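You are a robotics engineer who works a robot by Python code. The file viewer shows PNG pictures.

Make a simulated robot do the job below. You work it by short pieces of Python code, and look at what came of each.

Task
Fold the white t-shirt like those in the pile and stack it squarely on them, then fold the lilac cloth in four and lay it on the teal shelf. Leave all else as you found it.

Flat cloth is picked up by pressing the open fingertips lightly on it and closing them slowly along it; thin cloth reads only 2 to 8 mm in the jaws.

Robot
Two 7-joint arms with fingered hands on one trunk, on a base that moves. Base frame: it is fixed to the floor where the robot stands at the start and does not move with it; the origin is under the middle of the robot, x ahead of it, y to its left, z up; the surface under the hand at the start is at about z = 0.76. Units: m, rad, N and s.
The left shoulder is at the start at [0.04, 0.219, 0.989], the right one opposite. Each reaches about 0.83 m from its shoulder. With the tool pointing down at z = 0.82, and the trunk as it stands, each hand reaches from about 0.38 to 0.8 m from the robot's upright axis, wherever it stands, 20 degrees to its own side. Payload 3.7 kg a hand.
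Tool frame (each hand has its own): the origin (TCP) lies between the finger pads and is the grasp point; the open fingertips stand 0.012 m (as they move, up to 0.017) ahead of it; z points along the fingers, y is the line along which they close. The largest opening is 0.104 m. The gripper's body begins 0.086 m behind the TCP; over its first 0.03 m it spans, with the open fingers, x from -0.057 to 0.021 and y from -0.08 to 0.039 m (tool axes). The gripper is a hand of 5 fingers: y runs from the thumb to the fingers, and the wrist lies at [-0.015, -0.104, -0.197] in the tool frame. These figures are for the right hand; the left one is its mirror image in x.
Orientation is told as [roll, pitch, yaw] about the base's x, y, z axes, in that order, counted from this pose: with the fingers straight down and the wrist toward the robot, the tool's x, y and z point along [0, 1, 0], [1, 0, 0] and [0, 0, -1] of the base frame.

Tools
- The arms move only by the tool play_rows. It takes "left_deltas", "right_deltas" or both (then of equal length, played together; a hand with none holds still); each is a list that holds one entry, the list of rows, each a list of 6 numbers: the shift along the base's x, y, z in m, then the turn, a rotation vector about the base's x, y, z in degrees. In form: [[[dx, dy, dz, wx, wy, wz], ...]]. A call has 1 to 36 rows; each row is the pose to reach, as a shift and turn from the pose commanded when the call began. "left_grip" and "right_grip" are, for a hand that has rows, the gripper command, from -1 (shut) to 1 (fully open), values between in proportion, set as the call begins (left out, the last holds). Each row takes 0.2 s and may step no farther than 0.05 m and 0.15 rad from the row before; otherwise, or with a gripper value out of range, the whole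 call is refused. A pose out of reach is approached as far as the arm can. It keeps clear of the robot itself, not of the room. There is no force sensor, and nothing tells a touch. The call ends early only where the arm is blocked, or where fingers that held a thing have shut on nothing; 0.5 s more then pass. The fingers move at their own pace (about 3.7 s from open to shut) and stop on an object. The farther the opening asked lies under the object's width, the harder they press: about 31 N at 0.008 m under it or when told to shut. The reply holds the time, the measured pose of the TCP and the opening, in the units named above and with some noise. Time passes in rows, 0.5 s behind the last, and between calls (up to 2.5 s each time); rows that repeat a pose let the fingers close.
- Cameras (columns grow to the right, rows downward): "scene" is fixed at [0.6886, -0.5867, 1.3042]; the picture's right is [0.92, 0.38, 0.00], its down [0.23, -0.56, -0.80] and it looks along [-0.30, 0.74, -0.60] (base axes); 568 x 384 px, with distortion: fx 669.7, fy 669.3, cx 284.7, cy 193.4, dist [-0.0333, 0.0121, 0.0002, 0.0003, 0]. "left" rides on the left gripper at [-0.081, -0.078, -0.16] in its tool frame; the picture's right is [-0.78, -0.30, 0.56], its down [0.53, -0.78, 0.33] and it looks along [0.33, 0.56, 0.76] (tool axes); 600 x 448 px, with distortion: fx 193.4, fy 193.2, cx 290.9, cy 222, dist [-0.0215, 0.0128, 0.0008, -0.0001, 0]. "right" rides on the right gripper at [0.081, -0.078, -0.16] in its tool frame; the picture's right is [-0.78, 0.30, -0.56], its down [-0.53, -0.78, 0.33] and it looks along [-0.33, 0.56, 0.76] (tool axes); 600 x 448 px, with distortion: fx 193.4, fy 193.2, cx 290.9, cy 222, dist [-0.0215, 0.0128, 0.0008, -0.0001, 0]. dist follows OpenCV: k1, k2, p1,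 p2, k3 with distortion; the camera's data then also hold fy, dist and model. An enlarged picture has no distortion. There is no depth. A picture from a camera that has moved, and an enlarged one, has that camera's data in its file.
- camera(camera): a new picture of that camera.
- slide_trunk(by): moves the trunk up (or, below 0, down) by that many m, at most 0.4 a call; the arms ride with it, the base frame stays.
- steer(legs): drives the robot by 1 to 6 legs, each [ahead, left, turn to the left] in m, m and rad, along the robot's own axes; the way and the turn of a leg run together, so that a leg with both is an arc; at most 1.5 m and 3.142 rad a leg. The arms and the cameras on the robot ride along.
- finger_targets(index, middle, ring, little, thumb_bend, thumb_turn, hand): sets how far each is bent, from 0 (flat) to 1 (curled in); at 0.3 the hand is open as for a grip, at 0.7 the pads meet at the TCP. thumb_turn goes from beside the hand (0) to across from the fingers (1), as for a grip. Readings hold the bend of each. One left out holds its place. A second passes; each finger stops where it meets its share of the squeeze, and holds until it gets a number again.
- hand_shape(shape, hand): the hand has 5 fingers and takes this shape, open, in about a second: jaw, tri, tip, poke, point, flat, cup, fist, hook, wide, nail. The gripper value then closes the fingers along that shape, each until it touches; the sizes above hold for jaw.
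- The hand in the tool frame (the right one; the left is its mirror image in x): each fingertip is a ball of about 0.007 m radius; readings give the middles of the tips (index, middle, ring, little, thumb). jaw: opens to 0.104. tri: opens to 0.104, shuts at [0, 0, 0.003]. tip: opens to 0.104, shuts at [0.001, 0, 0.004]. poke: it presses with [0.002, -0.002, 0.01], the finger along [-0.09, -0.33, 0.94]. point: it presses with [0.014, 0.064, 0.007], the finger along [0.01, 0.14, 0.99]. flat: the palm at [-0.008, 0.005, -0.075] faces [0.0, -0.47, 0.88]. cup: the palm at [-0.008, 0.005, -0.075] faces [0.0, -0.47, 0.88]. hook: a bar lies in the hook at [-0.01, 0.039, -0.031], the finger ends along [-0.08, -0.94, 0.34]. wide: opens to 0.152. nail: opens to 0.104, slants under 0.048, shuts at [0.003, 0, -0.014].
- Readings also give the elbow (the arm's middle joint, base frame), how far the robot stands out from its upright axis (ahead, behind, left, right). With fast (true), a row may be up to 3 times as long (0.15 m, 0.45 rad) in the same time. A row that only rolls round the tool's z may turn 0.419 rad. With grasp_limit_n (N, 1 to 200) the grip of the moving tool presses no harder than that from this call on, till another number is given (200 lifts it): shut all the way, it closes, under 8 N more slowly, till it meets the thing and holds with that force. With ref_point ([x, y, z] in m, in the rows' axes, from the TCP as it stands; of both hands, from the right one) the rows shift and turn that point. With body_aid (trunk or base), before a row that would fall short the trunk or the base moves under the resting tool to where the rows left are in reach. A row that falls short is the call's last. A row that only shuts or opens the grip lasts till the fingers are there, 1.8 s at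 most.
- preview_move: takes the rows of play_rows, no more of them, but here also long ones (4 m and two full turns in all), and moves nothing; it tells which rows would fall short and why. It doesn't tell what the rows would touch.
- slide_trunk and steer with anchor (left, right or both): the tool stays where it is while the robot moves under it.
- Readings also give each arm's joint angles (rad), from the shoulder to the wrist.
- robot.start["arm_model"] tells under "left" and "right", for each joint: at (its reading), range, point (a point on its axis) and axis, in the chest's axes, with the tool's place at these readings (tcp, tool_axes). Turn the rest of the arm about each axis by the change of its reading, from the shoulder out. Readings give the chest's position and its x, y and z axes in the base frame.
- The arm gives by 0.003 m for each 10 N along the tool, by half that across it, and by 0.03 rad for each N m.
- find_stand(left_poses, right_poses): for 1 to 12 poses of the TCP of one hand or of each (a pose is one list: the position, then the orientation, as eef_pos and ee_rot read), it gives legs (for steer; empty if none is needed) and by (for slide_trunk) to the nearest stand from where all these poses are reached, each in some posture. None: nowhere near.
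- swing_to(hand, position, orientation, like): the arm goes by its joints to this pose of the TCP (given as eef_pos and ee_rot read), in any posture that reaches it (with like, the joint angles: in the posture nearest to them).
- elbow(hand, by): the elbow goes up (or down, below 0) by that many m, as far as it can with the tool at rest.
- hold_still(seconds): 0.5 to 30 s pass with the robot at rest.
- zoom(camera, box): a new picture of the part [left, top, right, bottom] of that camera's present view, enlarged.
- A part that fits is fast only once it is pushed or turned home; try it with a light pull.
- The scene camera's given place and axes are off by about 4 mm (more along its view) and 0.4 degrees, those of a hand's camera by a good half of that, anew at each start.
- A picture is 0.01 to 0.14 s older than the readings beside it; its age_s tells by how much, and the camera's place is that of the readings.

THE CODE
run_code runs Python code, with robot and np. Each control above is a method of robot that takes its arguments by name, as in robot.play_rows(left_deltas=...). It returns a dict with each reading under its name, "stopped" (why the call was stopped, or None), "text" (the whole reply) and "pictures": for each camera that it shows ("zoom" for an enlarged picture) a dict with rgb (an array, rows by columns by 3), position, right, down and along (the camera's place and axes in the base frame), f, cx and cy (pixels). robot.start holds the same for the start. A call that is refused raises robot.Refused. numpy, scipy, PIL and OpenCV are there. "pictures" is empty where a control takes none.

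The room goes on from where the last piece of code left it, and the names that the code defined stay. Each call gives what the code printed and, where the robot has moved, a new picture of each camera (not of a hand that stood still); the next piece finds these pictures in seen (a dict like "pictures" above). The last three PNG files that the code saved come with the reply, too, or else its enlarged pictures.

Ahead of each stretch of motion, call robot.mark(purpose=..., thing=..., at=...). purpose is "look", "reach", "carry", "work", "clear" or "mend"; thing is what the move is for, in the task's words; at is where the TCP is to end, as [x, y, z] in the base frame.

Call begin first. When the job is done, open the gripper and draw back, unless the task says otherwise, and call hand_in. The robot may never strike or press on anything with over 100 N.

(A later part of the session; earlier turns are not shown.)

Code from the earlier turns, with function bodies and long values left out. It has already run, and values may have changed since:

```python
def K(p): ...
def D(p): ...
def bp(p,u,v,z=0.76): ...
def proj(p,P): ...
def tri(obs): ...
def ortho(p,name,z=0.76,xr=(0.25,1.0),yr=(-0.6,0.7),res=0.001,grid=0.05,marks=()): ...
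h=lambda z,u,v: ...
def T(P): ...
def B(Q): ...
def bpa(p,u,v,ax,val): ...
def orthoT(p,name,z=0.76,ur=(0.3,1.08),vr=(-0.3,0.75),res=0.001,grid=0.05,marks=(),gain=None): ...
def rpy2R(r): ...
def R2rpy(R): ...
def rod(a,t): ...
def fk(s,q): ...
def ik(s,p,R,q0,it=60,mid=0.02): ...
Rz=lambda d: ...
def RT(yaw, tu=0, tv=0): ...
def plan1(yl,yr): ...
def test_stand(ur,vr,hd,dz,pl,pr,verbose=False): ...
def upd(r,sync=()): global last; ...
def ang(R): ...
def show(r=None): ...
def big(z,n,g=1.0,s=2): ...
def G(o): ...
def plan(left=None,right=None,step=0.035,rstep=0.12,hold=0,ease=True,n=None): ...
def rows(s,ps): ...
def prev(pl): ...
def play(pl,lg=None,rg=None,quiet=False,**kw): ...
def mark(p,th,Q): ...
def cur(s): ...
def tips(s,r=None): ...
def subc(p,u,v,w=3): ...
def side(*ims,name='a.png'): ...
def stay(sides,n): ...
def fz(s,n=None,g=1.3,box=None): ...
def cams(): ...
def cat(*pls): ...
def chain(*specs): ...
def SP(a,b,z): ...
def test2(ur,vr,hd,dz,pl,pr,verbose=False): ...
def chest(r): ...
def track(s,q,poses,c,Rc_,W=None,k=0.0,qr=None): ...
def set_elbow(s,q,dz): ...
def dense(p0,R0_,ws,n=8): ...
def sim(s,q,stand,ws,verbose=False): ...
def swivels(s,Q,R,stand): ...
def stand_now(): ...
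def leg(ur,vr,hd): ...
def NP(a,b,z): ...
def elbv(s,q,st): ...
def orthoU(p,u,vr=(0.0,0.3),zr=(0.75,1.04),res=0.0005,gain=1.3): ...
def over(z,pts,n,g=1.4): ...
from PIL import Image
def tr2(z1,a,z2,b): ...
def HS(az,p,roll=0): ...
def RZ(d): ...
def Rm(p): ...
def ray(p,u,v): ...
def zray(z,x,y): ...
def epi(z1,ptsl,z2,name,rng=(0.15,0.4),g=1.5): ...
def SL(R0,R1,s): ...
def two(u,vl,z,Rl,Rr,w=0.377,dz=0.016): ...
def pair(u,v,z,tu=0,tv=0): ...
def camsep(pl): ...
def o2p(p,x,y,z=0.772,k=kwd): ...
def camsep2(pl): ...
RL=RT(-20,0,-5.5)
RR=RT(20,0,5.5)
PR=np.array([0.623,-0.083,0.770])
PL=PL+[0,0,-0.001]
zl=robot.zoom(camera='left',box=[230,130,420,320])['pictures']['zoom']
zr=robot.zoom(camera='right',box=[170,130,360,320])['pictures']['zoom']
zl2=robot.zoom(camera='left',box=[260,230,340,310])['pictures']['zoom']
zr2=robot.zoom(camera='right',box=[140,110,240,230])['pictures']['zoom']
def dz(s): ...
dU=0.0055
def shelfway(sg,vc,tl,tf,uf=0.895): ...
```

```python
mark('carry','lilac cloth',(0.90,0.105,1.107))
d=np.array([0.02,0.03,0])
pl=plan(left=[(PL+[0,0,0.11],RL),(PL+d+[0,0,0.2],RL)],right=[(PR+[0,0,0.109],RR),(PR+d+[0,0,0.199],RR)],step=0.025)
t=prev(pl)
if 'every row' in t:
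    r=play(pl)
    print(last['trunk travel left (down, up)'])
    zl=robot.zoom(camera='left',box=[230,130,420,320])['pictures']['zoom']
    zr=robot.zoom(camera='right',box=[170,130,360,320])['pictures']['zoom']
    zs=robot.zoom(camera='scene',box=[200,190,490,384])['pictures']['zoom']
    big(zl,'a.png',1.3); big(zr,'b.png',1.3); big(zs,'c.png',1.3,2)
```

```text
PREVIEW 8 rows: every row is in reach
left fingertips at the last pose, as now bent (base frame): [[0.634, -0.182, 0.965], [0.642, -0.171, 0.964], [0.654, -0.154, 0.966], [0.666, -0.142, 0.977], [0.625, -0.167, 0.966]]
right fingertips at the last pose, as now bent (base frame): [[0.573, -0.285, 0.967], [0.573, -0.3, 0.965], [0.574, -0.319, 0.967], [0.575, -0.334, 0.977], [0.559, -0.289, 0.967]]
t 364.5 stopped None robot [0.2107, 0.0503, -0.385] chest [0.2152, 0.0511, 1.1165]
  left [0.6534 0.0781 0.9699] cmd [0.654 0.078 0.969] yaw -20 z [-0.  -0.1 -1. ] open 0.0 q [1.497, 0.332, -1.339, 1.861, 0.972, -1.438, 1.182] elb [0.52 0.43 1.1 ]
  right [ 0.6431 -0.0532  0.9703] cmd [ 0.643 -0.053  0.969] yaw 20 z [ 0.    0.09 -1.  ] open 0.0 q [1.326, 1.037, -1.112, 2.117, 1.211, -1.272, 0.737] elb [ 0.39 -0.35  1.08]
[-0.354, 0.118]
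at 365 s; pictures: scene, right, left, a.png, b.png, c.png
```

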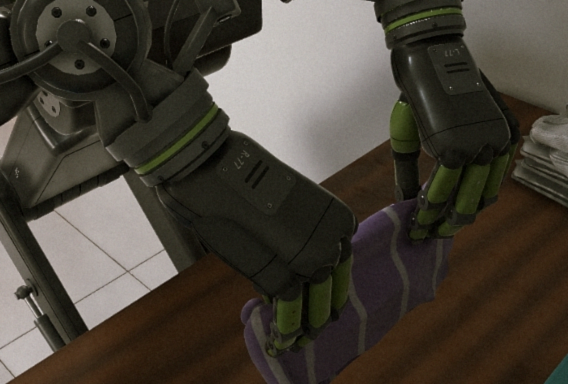

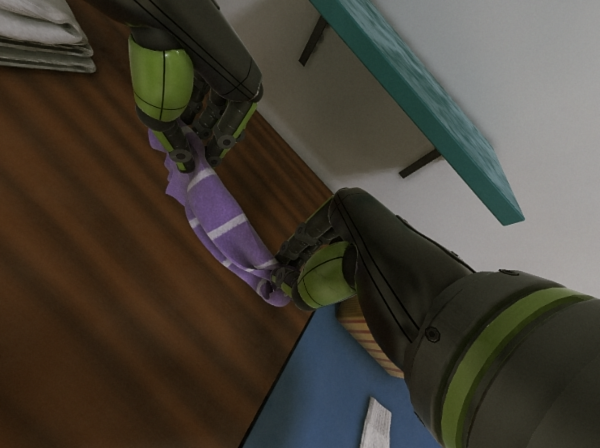

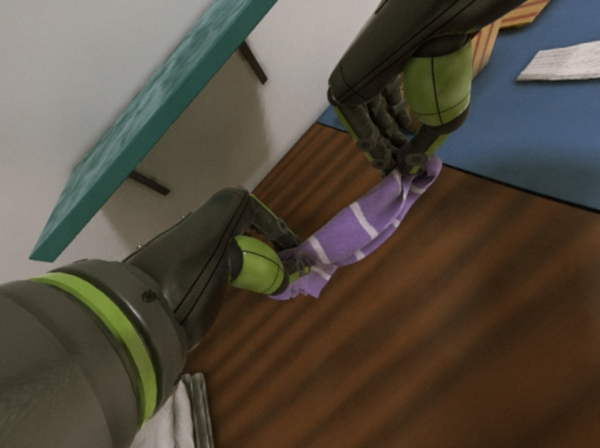

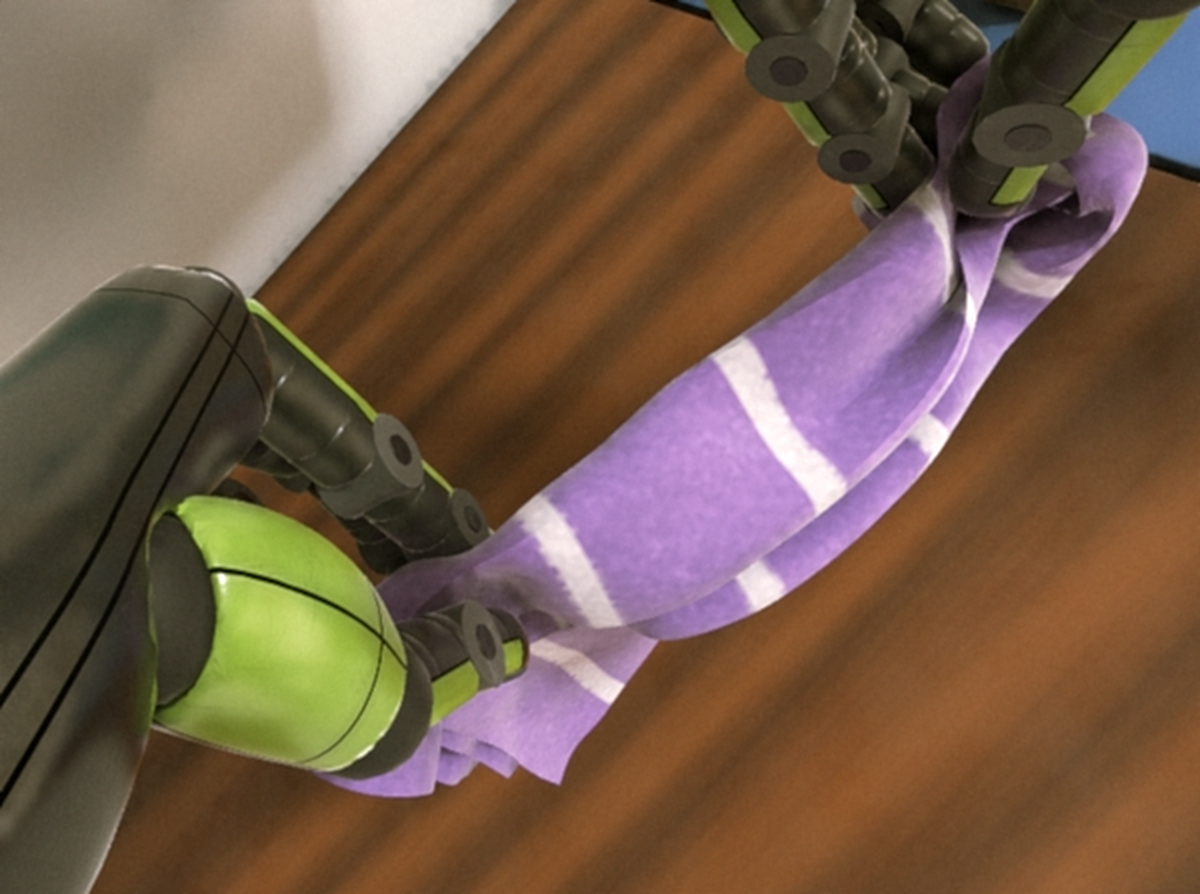

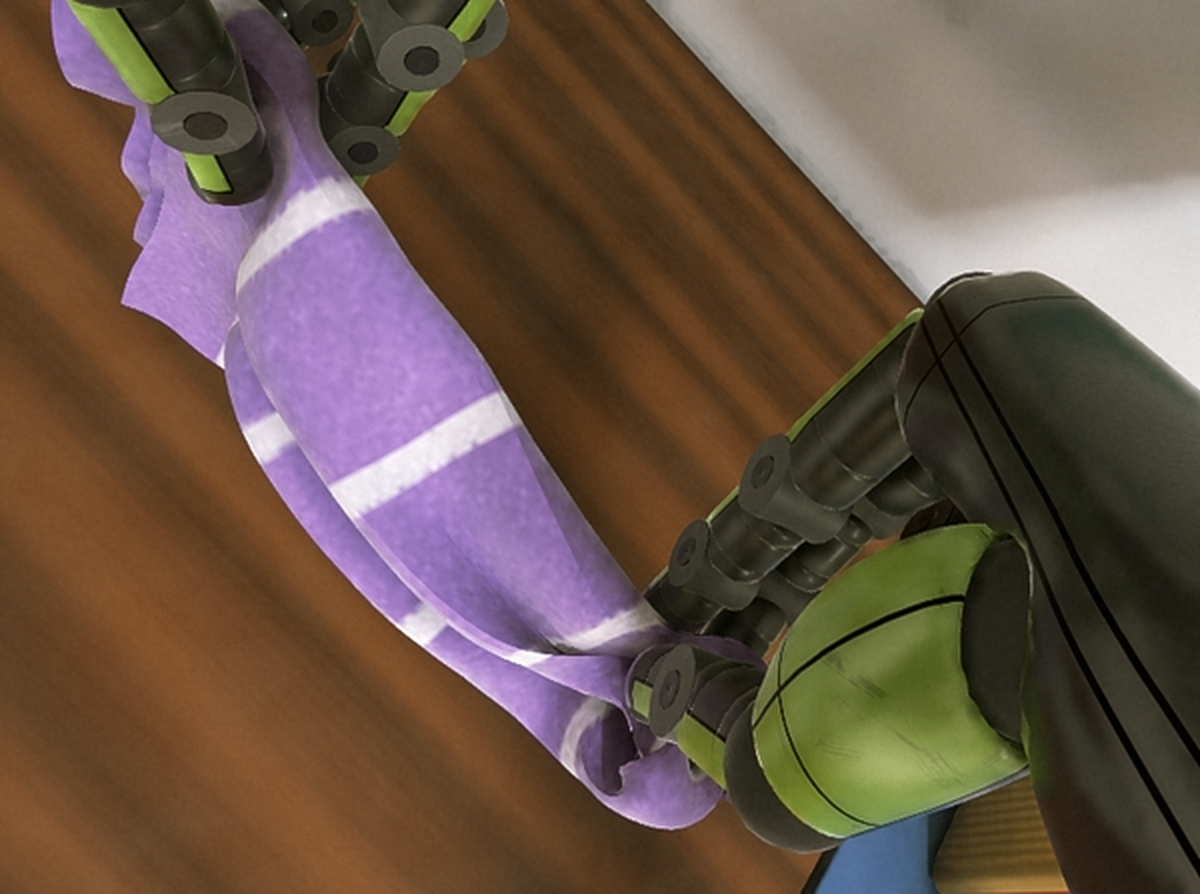

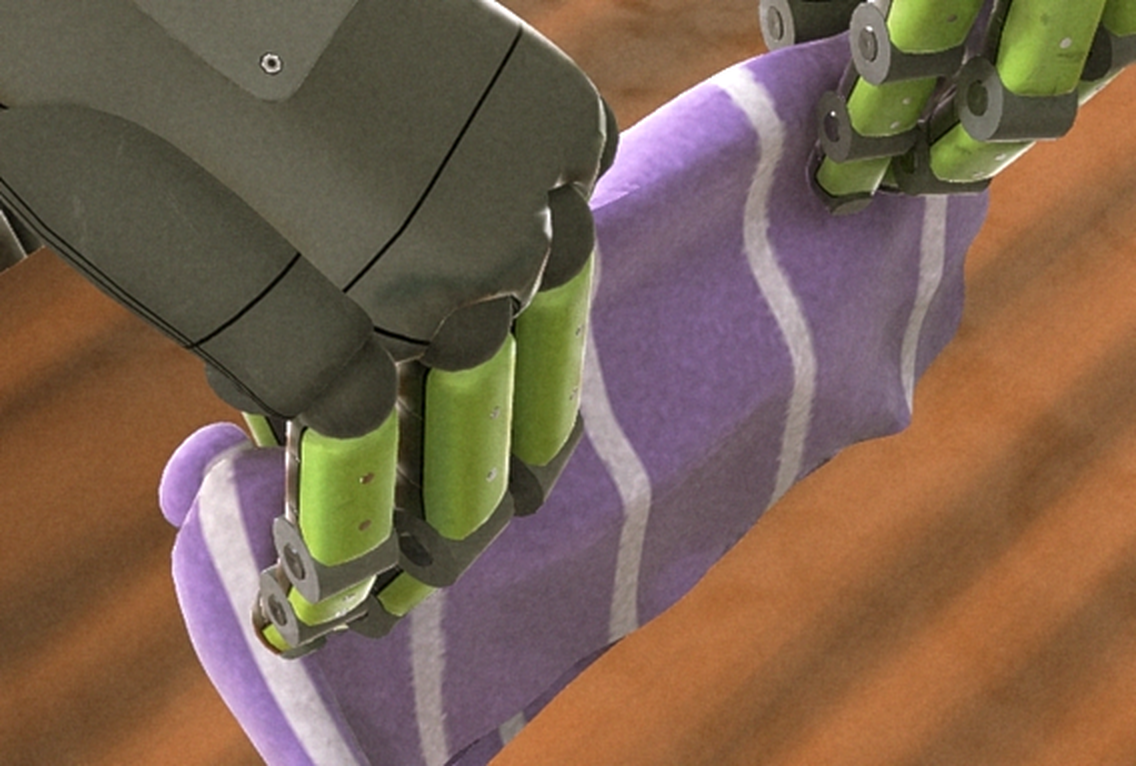

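```python
P,e=tr2(zl,(560,783),zr,(124,302)); print('corner',np.round(T(P),4),e)
P,e=tr2(zl,(615,697),zr,(222,362)); print('stripe',np.round(T(P),4),e)
# far edge of top layer in scene view, intersect with plane u=0.645
def hit_u(p,x,y,u0):
    o,dv=ray(p,x,y) if False else (None,None)
c=cams()
from PIL import ImageDraw
def drawT(p,name,segs,s=2,g=1.5):
    I=Image.fromarray((p['rgb'].astype(float)*g).clip(0,255).astype(np.uint8)).resize((p['rgb'].shape[1]*s,p['rgb'].shape[0]*s),Image.LANCZOS); d=ImageDraw.Draw(I)
    for a,b in segs:
        Q=np.linspace(a,b,20); uv=(proj(p,B(Q))+0.5)*s-0.5
        d.line([tuple(x) for x in uv],fill=(255,0,0),width=1)
    I.save(name)
segs=[((0.815,-0.2,z),(0.815,0.27,z)) for z in (1.079,1.097)]+[((0.815,v,1.097),(1.05,v,1.097)) for v in (-0.2,0.27)]
drawT(c['left'],'a.png',segs); drawT(c['right'],'b.png',segs)
```

```text
corner [0.6366 0.107  0.8772] [0.006376499462605101, 0.006376499462605139]
stripe [0.6442 0.0793 0.8757] [0.0052586035484356065, 0.005258603548435827]
at 365 s; pictures: a.png, b.png
```

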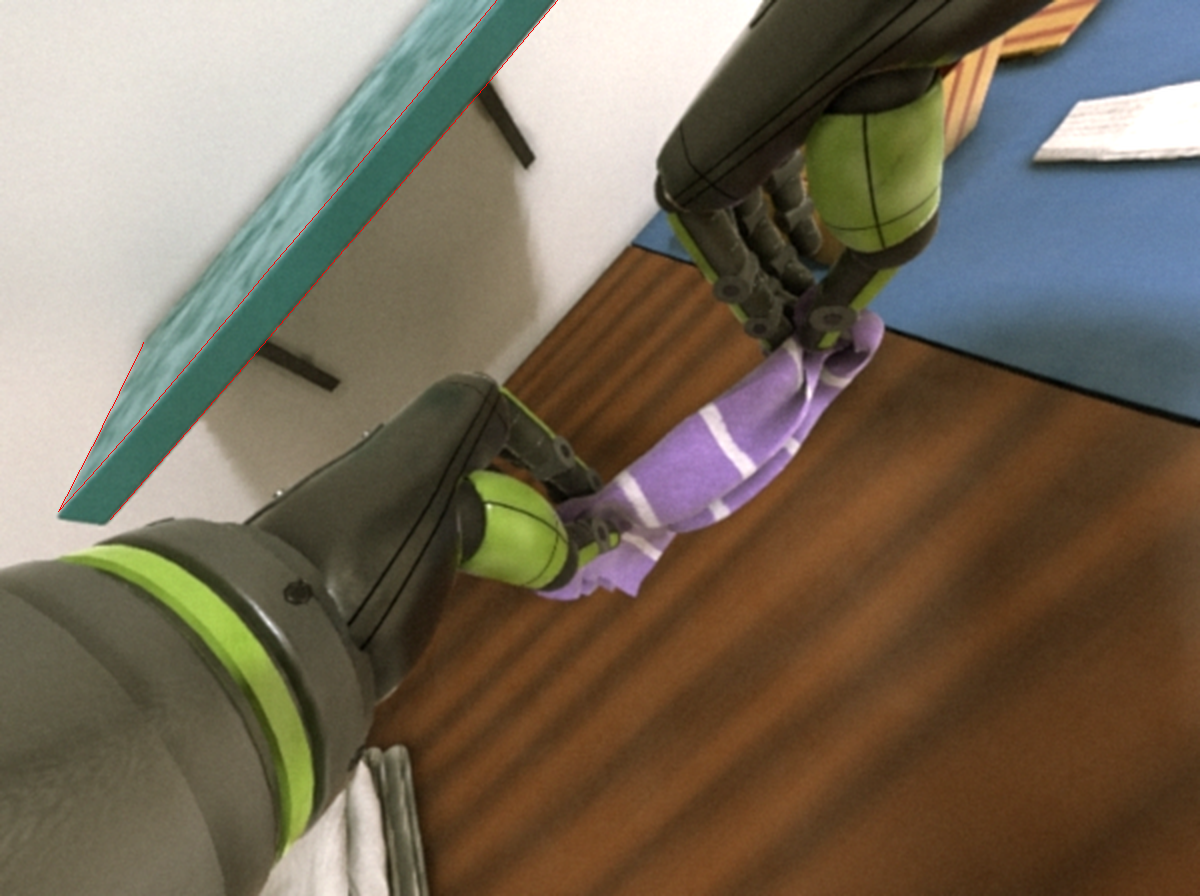

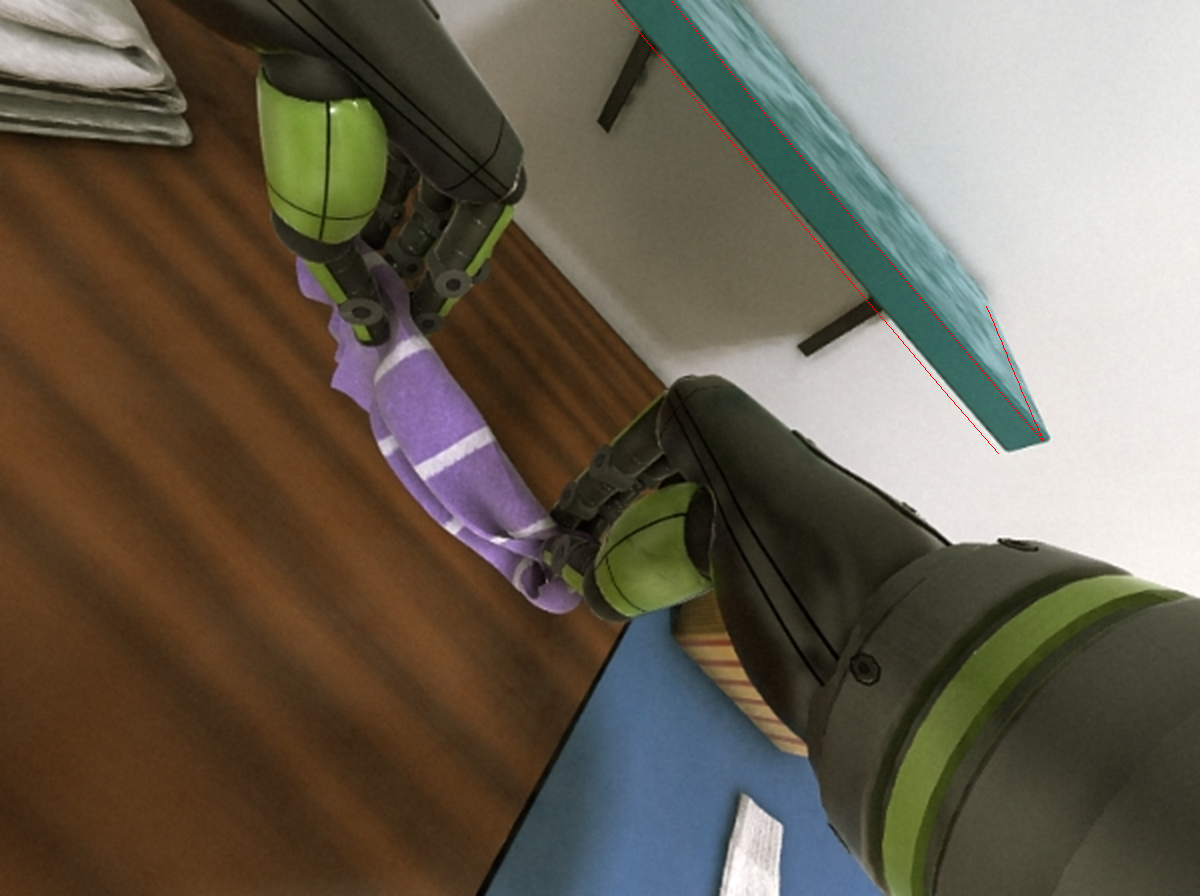

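```python
mark('carry','lilac cloth',(0.90,0.105,1.107))
r=robot.slide_trunk(by=0.115); upd(r,('left','right')); print(r['stopped']); 
r=robot.steer(legs=[leg(0.225,0.09,0)]); upd(r,('left','right')); print(r['stopped']); show()
print(stand_now(), last['trunk travel left (down, up)'])
print(tips('left')); print(tips('right'))
```

```text
None
None
t 368.6 stopped None robot [0.2448, -0.0, -0.39] chest [0.2484, -0.0036, 1.2313]
  left [0.7038 0.0401 1.083 ] cmd [0.7038 0.0401 1.083 ] yaw -20 z [-0.   -0.09 -1.  ] open 0.0 q [1.504, 0.333, -1.347, 1.862, 0.976, -1.433, 1.187] elb [0.57 0.4  1.22]
  right [ 0.6928 -0.0902  1.0827] cmd [ 0.6928 -0.0902  1.0827] yaw 20 z [-0.   0.1 -1. ] open 0.0 q [1.325, 1.037, -1.11, 2.121, 1.211, -1.274, 0.74] elb [ 0.44 -0.39  1.2 ]
(np.float64(0.22681420883742578), np.float64(0.0920996996165167), np.float64(-0.24535401010210417)) [-0.469, 0.002]
[[0.7041 0.0323 1.0787]
 [0.7091 0.0454 1.0779]
 [0.7126 0.0651 1.0801]
 [0.7204 0.0812 1.0916]
 [0.6924 0.0419 1.0803]]
[[ 0.6877 -0.0854  1.0819]
 [ 0.6935 -0.1007  1.0786]
 [ 0.7015 -0.1163  1.0797]
 [ 0.7083 -0.1302  1.091 ]
 [ 0.6773 -0.0949  1.08  ]]
at 369 s; pictures: scene, right, left
```

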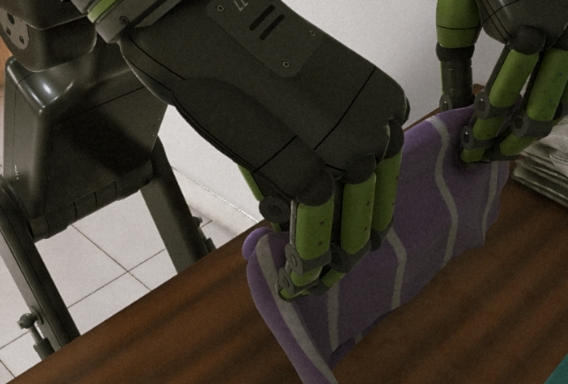

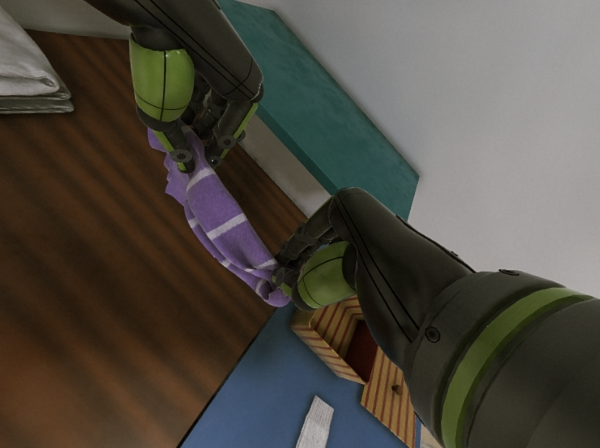

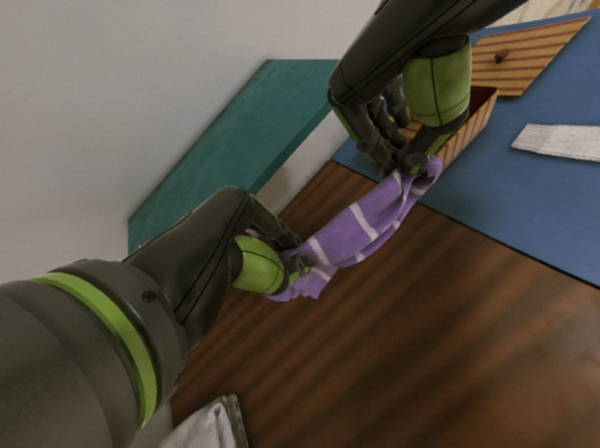

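```python
def W2(u,vc,z,tu,dU=0.004):
    return [((u+sg*dU,vc+sg*0.0652,z),RT(-sg*20,tu,-sg*5.5)) for sg in (1,-1)]
def plan2(ws,**k):
    w=[W2(*x) for x in ws]; return plan(left=[a[0] for a in w],right=[a[1] for a in w],**k)
VC=0.045
pa=plan2([(0.715,-0.005,1.175,8),(0.775,0.02,1.225,16),(0.88,0.04,1.23,24),(0.972,VC,1.205,25)],step=0.03)
t=prev(pa); print(camsep2(pa))
if 'every row' in t:
    r=play(pa)
    zl=robot.zoom(camera='left',box=[200,110,450,340])['pictures']['zoom']
    zr=robot.zoom(camera='right',box=[120,100,370,340])['pictures']['zoom']
    big(zl,'a.png',1.3); big(zr,'b.png',1.3)
```

```text
PREVIEW 14 rows: every row is in reach
left fingertips at the last pose, as now bent (base frame): [[0.944, -0.272, 1.202], [0.953, -0.261, 1.204], [0.963, -0.243, 1.206], [0.97, -0.229, 1.22], [0.936, -0.258, 1.198]]
right fingertips at the last pose, as now bent (base frame): [[0.887, -0.375, 1.202], [0.886, -0.391, 1.202], [0.886, -0.409, 1.207], [0.882, -0.422, 1.219], [0.874, -0.38, 1.197]]
[0.063 0.063 0.062 0.061 0.061 0.06  0.06  0.059 0.059 0.058 0.058 0.058
 0.058 0.058]
t 373.4 stopped None robot [0.2446, 0.0002, -0.39] chest [0.2488, -0.0007, 1.2324]
  left [0.9747 0.1107 1.2053] cmd [0.976  0.1102 1.205 ] yaw -21 z [ 0.42 -0.09 -0.9 ] open 0.0 q [1.632, 0.183, -1.251, 0.925, 0.923, -0.878, 0.471] elb [0.58 0.35 1.26]
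  right [ 0.9665 -0.0184  1.206 ] cmd [ 0.968  -0.0202  1.205 ] yaw 21 z [ 0.43  0.09 -0.9 ] open 0.0 q [1.557, 0.396, -1.122, 1.093, 0.962, -0.918, 0.326] elb [ 0.56 -0.23  1.24]
at 374 s; pictures: scene, right, left, a.png, b.png
```

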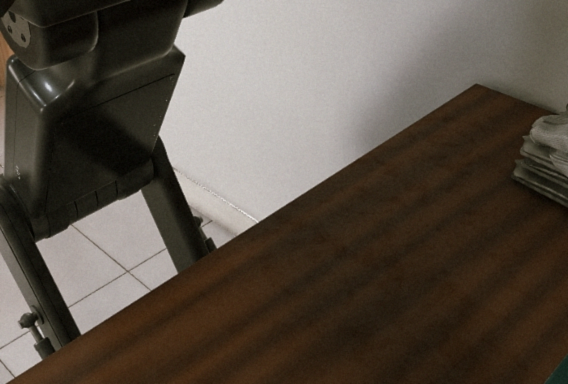

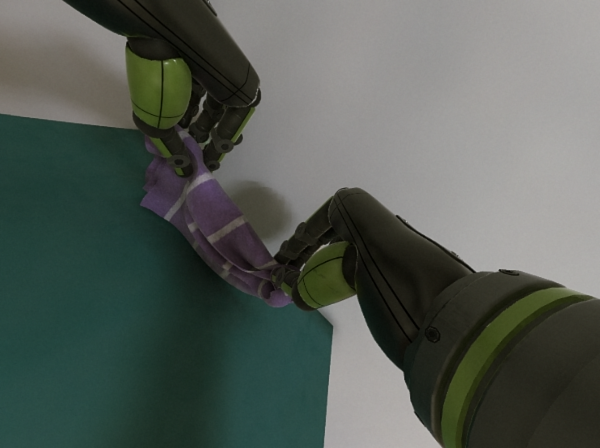

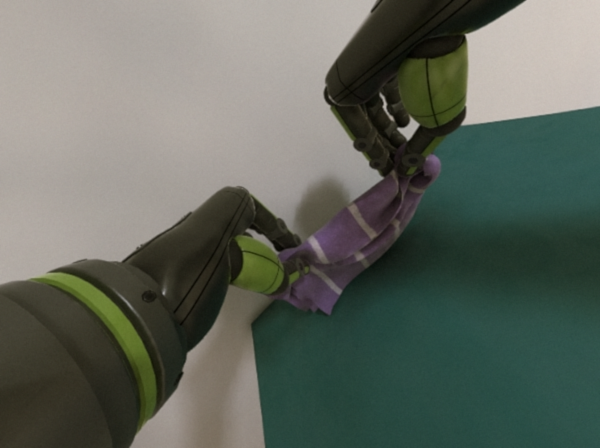

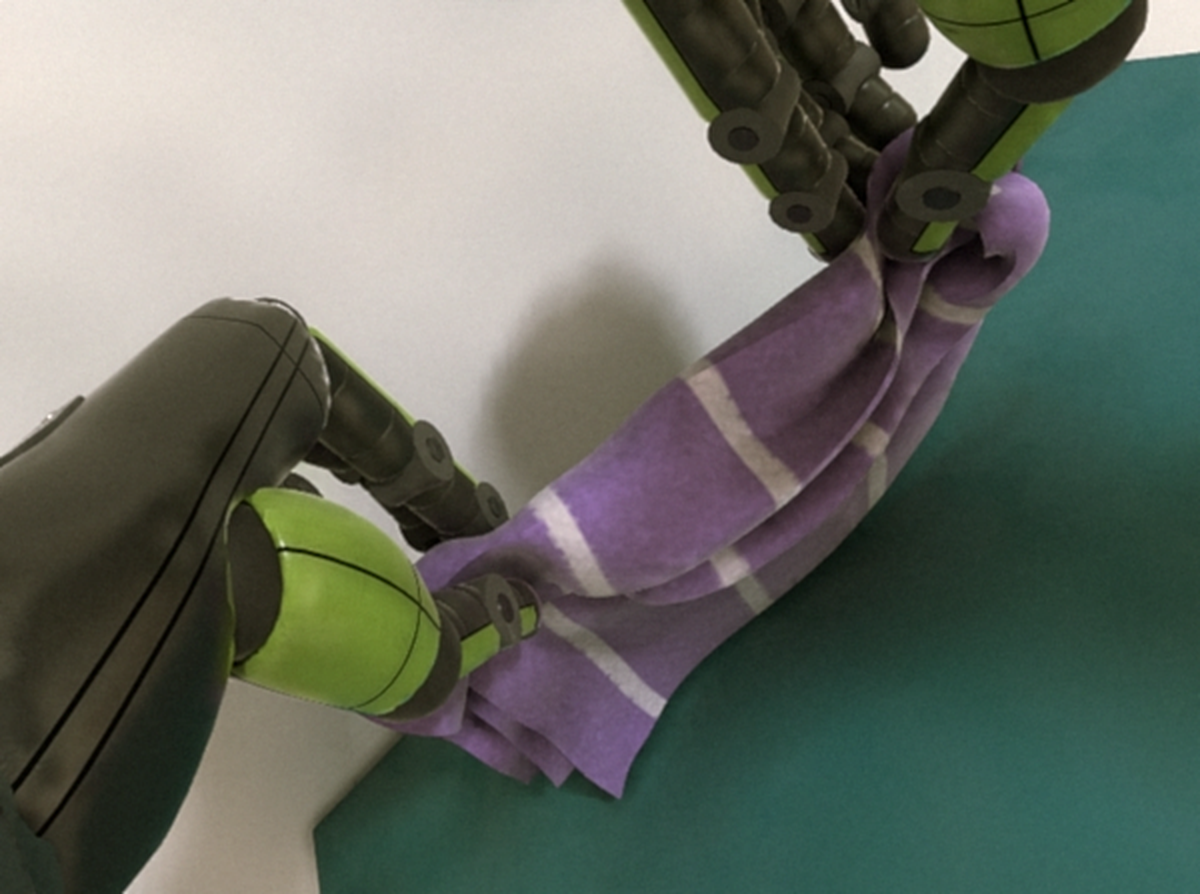

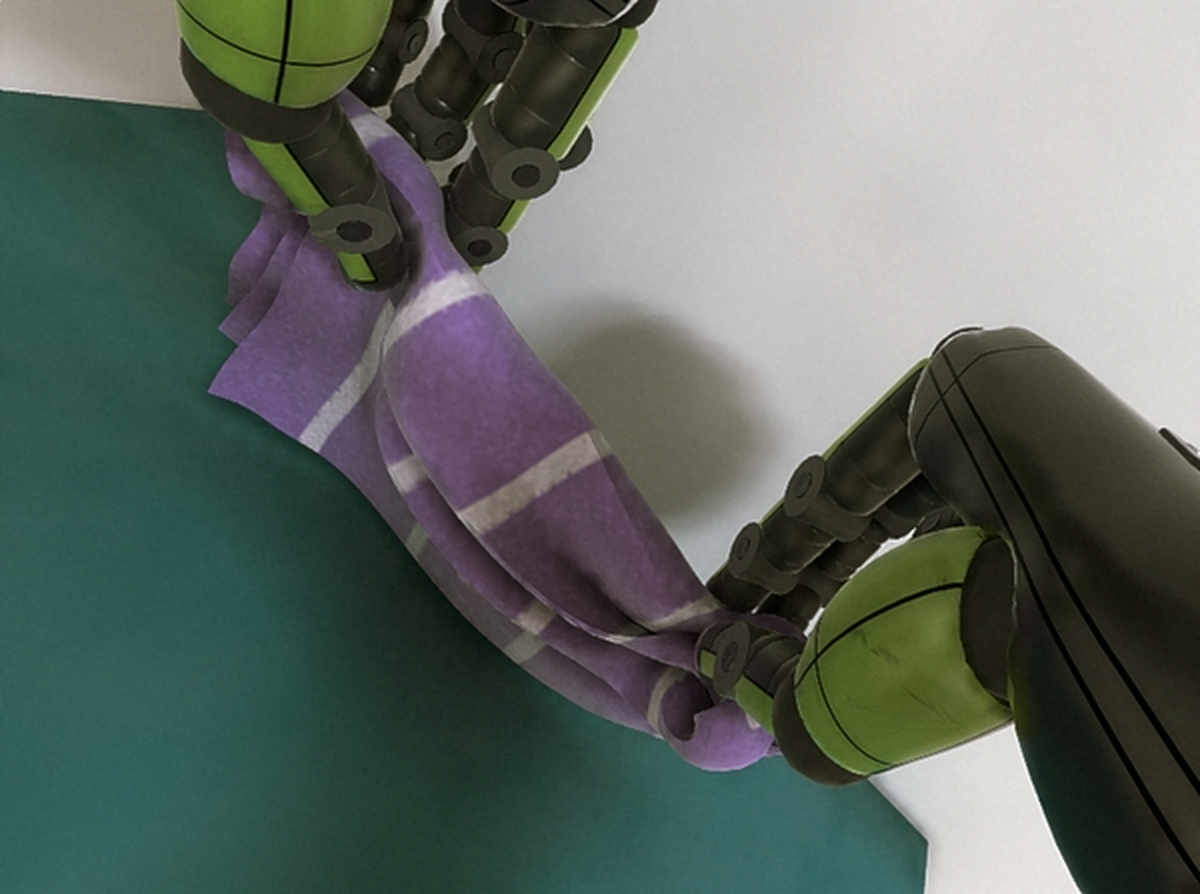

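```python
for n,a,b in (('corner',(620,797),(209,391)),('s2',(660,708),(310,446)),('s3',(764,605),(415,550)),('s4',(875,505),(517,658))):
    P,e=tr2(zl,a,zr,b); print(n,np.round(T(P),4),np.round(e,4))
print('back corners', T(bp(*h(zl,314,830),z=1.097)), T(bp(*h(zr,927,843),z=1.097)))
pb=plan2([(0.964,VC,1.184,24),(0.935,VC,1.162,18),(0.893,VC,1.14,8)],step=0.014)
t=prev(pb); print(camsep2(pb))
if 'every row' in t:
    r=play(pb)
    zl=robot.zoom(camera='left',box=[200,110,450,340])['pictures']['zoom']
    zr=robot.zoom(camera='right',box=[120,100,370,340])['pictures']['zoom']
    big(zl,'a.png',1.3); big(zr,'b.png',1.3)
```

```text
corner [0.9714 0.1393 1.1086] [0.0032 0.0032]
s2 [0.9902 0.1132 1.1017] [0.0035 0.0035]
s3 [0.9946 0.0638 1.0967] [0.0033 0.0033]
s4 [1.0056 0.0099 1.0811] [0.0028 0.0028]
back corners [1.0882 0.2823 1.097 ] [ 1.0834 -0.1982  1.097 ]
PREVIEW 9 rows: every row is in reach
left fingertips at the last pose, as now bent (base frame): [[0.87, -0.242, 1.137], [0.879, -0.231, 1.137], [0.89, -0.214, 1.138], [0.901, -0.202, 1.151], [0.862, -0.228, 1.136]]
right fingertips at the last pose, as now bent (base frame): [[0.813, -0.345, 1.139], [0.812, -0.361, 1.137], [0.813, -0.379, 1.139], [0.813, -0.394, 1.151], [0.8, -0.35, 1.136]]
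[0.058 0.058 0.059 0.059 0.06  0.06  0.061 0.061 0.062]
t 375.9 stopped None robot [0.2446, 0.0002, -0.39] chest [0.2485, -0.0005, 1.2308]
  left [0.8948 0.1107 1.1413] cmd [0.897  0.1102 1.14  ] yaw -20 z [ 0.14 -0.09 -0.99] open 0.0 q [1.578, 0.29, -1.264, 1.185, 1.065, -1.138, 0.581] elb [0.58 0.38 1.24]
  right [ 0.8874 -0.0186  1.1412] cmd [ 0.889  -0.0202  1.14  ] yaw 20 z [ 0.14  0.1  -0.99] open 0.0 q [1.504, 0.497, -1.145, 1.309, 1.115, -1.173, 0.431] elb [ 0.55 -0.26  1.22]
at 376 s; pictures: scene, right, left, a.png, b.png
```

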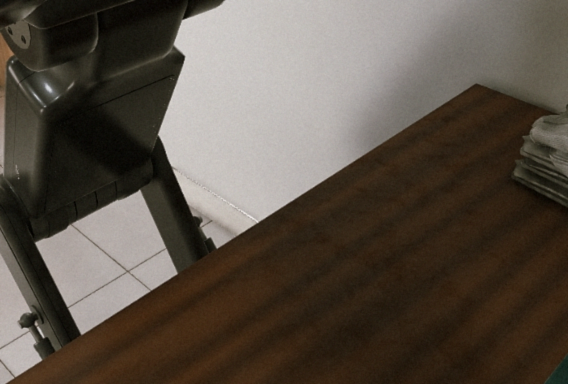

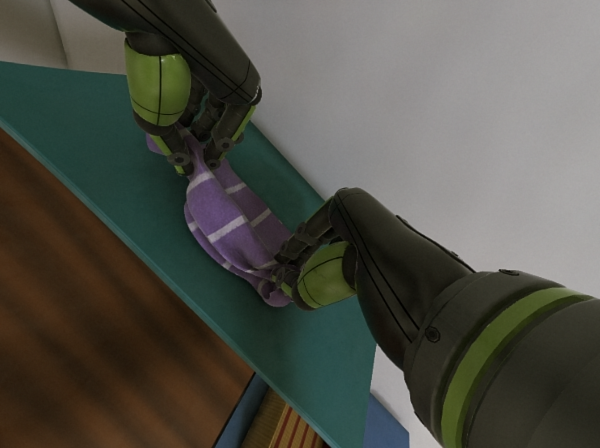

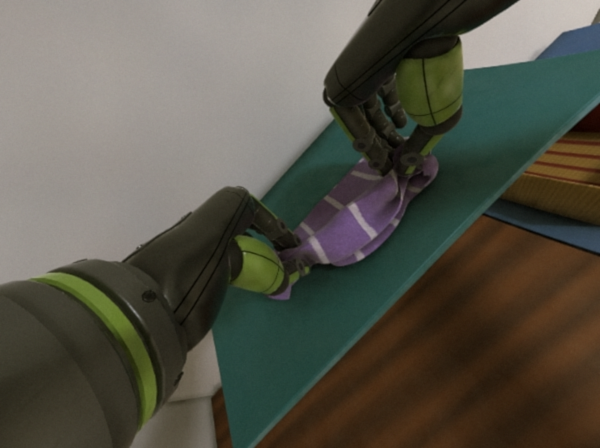

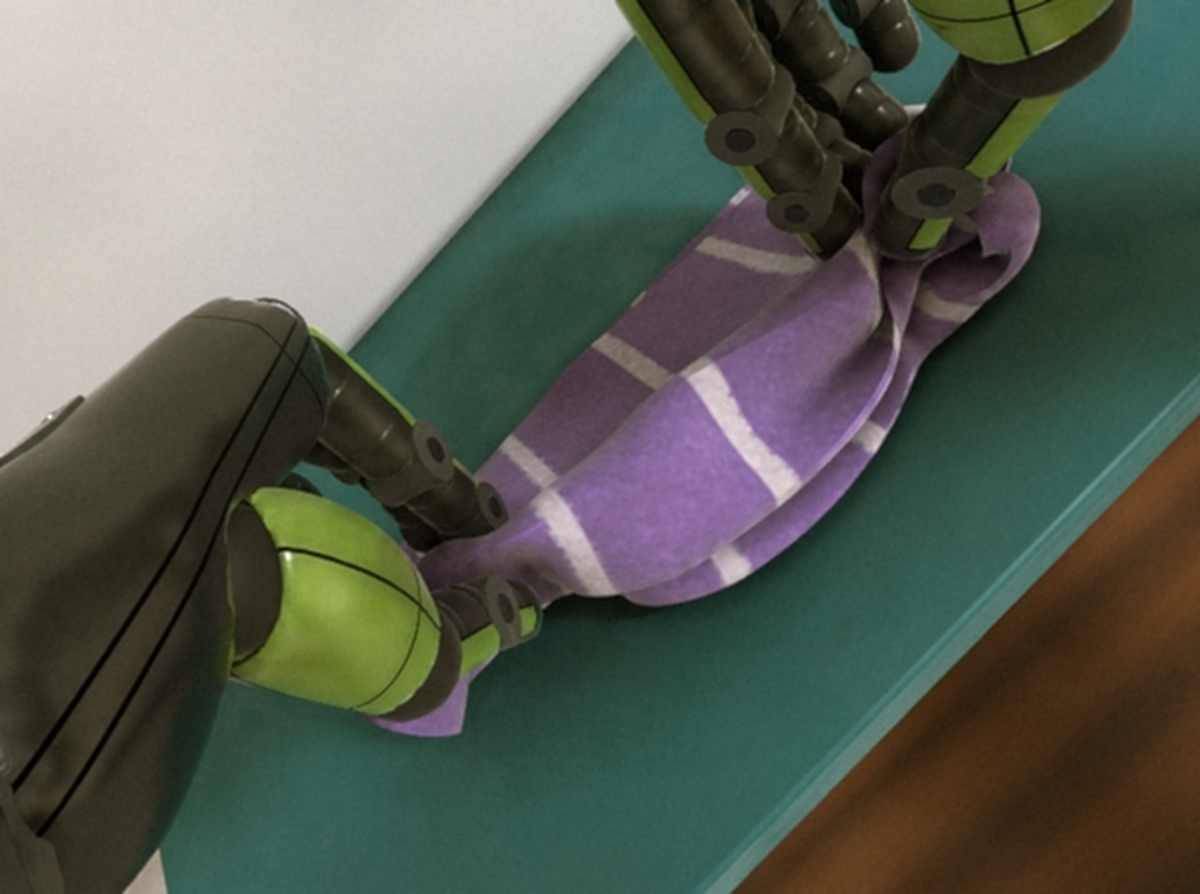

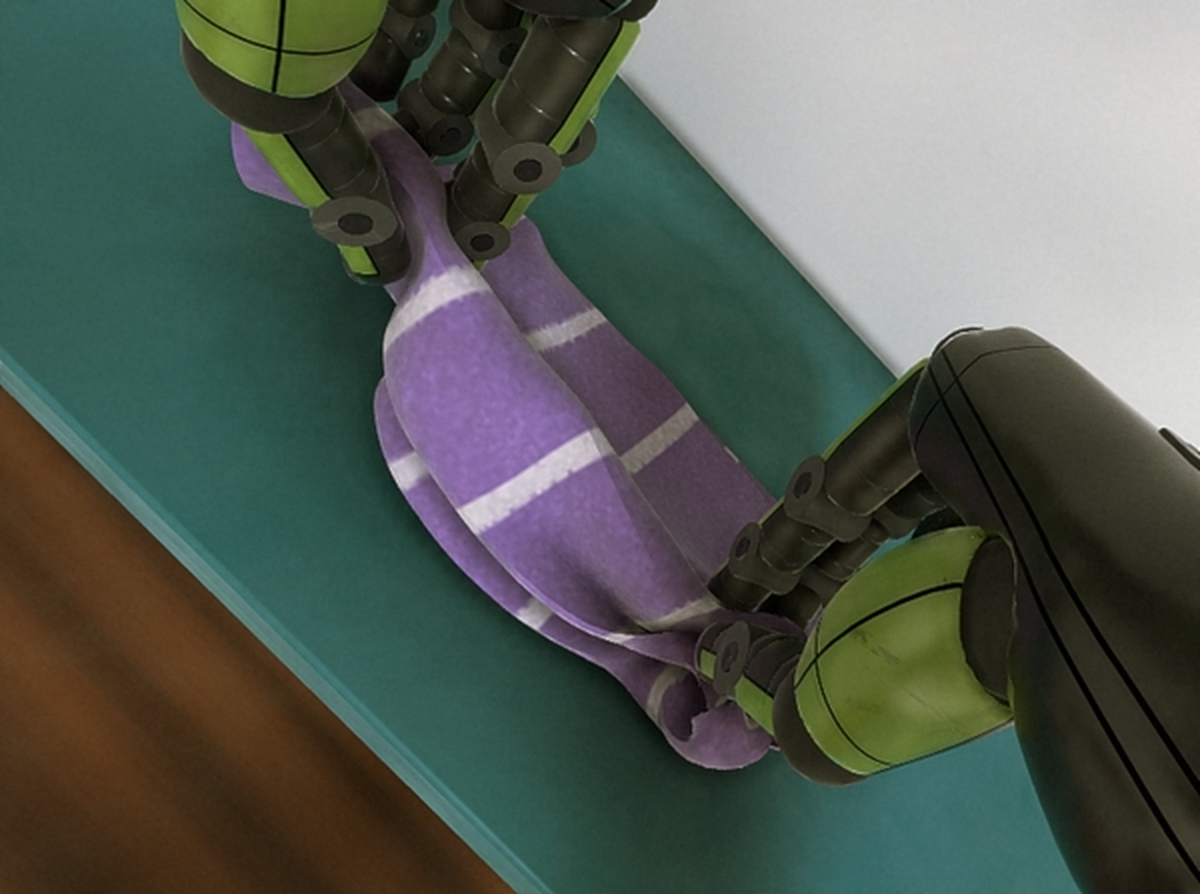

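```python
c2=cams()
drawT(c2['left'],'a.png',segs); drawT(c2['right'],'b.png',segs)
z1=robot.zoom(camera='left',box=[190,270,390,448])['pictures']['zoom']
big(z1,'c.png',1.5)
```

```text
at 376 s; pictures: a.png, b.png, c.png
```

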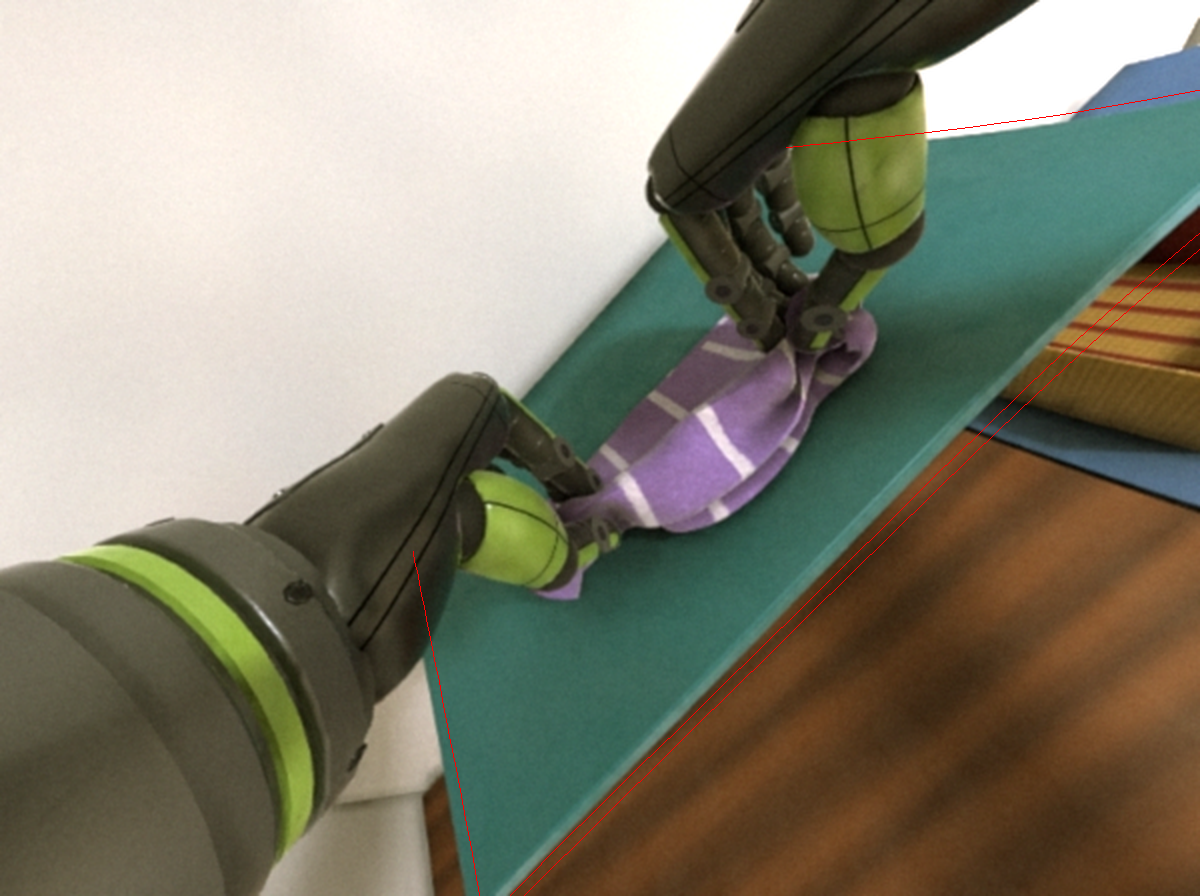

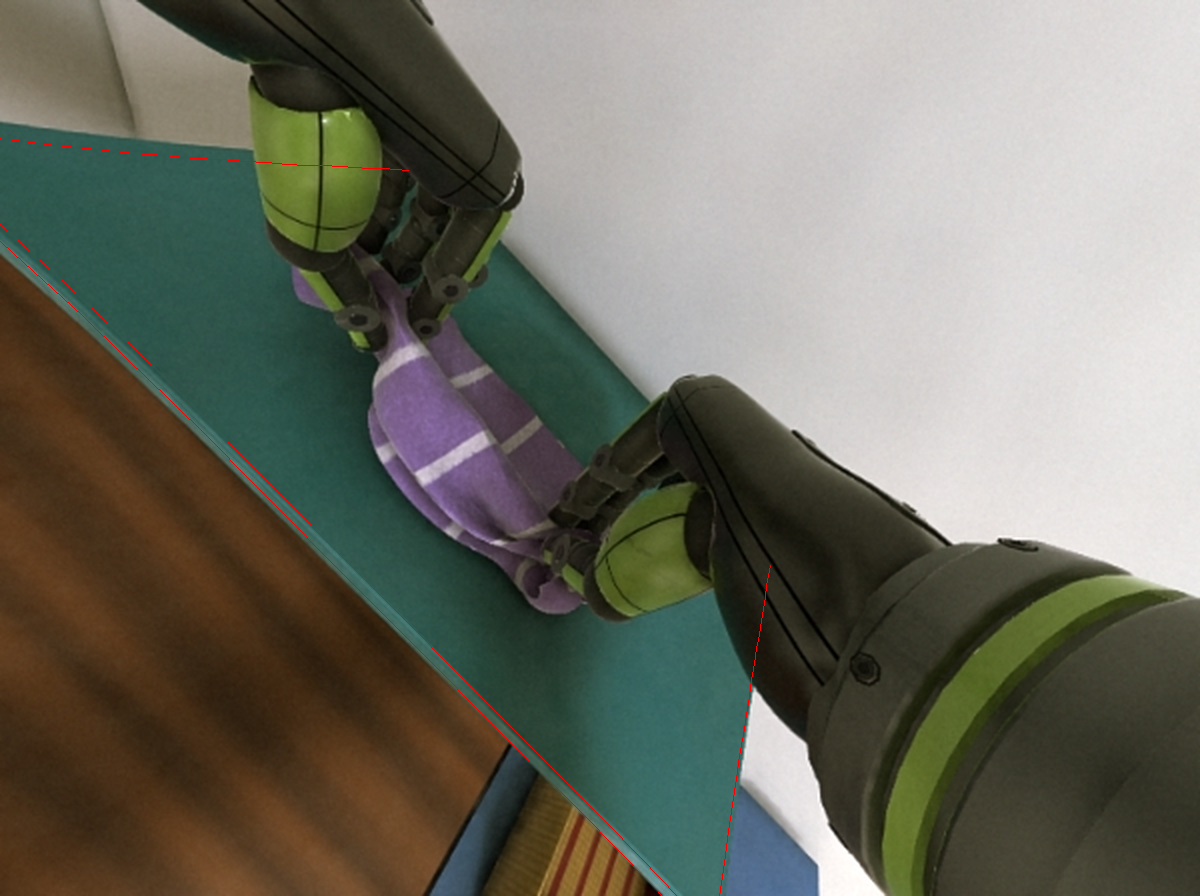

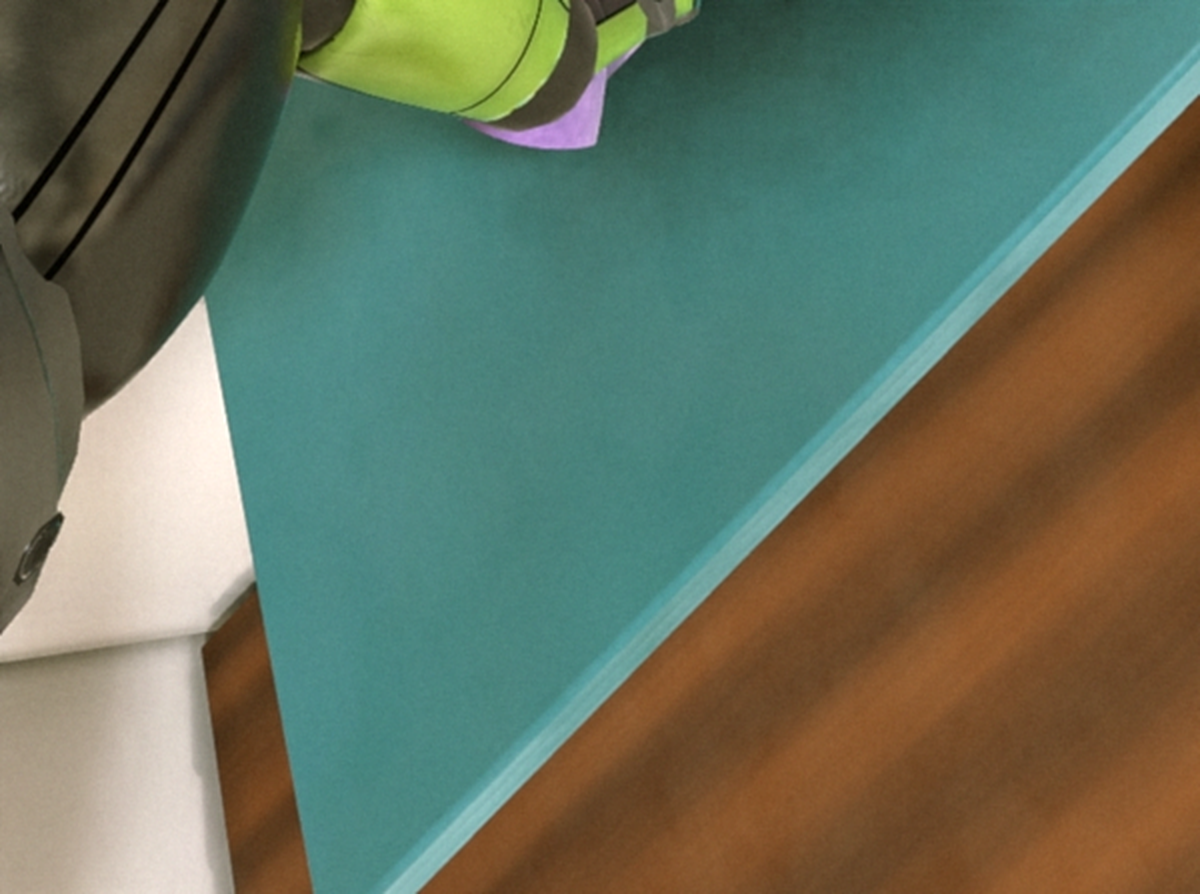

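```python
pc=plan2([(0.893,VC,1.128,3),(0.905,VC,1.112,0)],step=0.008)
t=prev(pc)
if 'every row' in t:
    r=play(pc)
    print(tips('left')); print(tips('right'))
    zl=robot.zoom(camera='left',box=[200,110,450,340])['pictures']['zoom']
    zr=robot.zoom(camera='right',box=[120,100,370,340])['pictures']['zoom']
    big(zl,'a.png',1.3); big(zr,'b.png',1.3)
```

```text
PREVIEW 5 rows: every row is in reach
left fingertips at the last pose, as now bent (base frame): [[0.881, -0.246, 1.108], [0.889, -0.235, 1.108], [0.901, -0.218, 1.109], [0.913, -0.207, 1.121], [0.872, -0.232, 1.109]]
right fingertips at the last pose, as now bent (base frame): [[0.823, -0.35, 1.111], [0.823, -0.366, 1.109], [0.824, -0.384, 1.11], [0.825, -0.399, 1.121], [0.81, -0.354, 1.11]]
t 377.3 stopped None robot [0.2446, 0.0003, -0.39] chest [0.2469, 0.0003, 1.2309]
  left [0.9061 0.1107 1.1148] cmd [0.909  0.1102 1.112 ] yaw -20 z [ 0.  -0.1 -1. ] open 0.0 q [1.564, 0.185, -1.234, 0.923, 1.187, -1.164, 0.407] elb [0.58 0.35 1.24]
  right [ 0.8984 -0.0175  1.1154] cmd [ 0.901  -0.0202  1.112 ] yaw 20 z [ 0.    0.09 -1.  ] open 0.0 q [1.506, 0.4, -1.141, 1.082, 1.204, -1.216, 0.307] elb [ 0.56 -0.23  1.22]
[[0.9064 0.1028 1.1106]
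 [0.9114 0.116  1.1097]
 [0.915  0.1356 1.1118]
 [0.9228 0.1518 1.1233]
 [0.8947 0.1125 1.112 ]]
[[ 0.8946 -0.0121  1.1139]
 [ 0.8991 -0.0281  1.1113]
 [ 0.9071 -0.0436  1.1125]
 [ 0.9139 -0.0575  1.1238]
 [ 0.8837 -0.022   1.1129]]
at 377 s; pictures: scene, right, left, a.png, b.png
```

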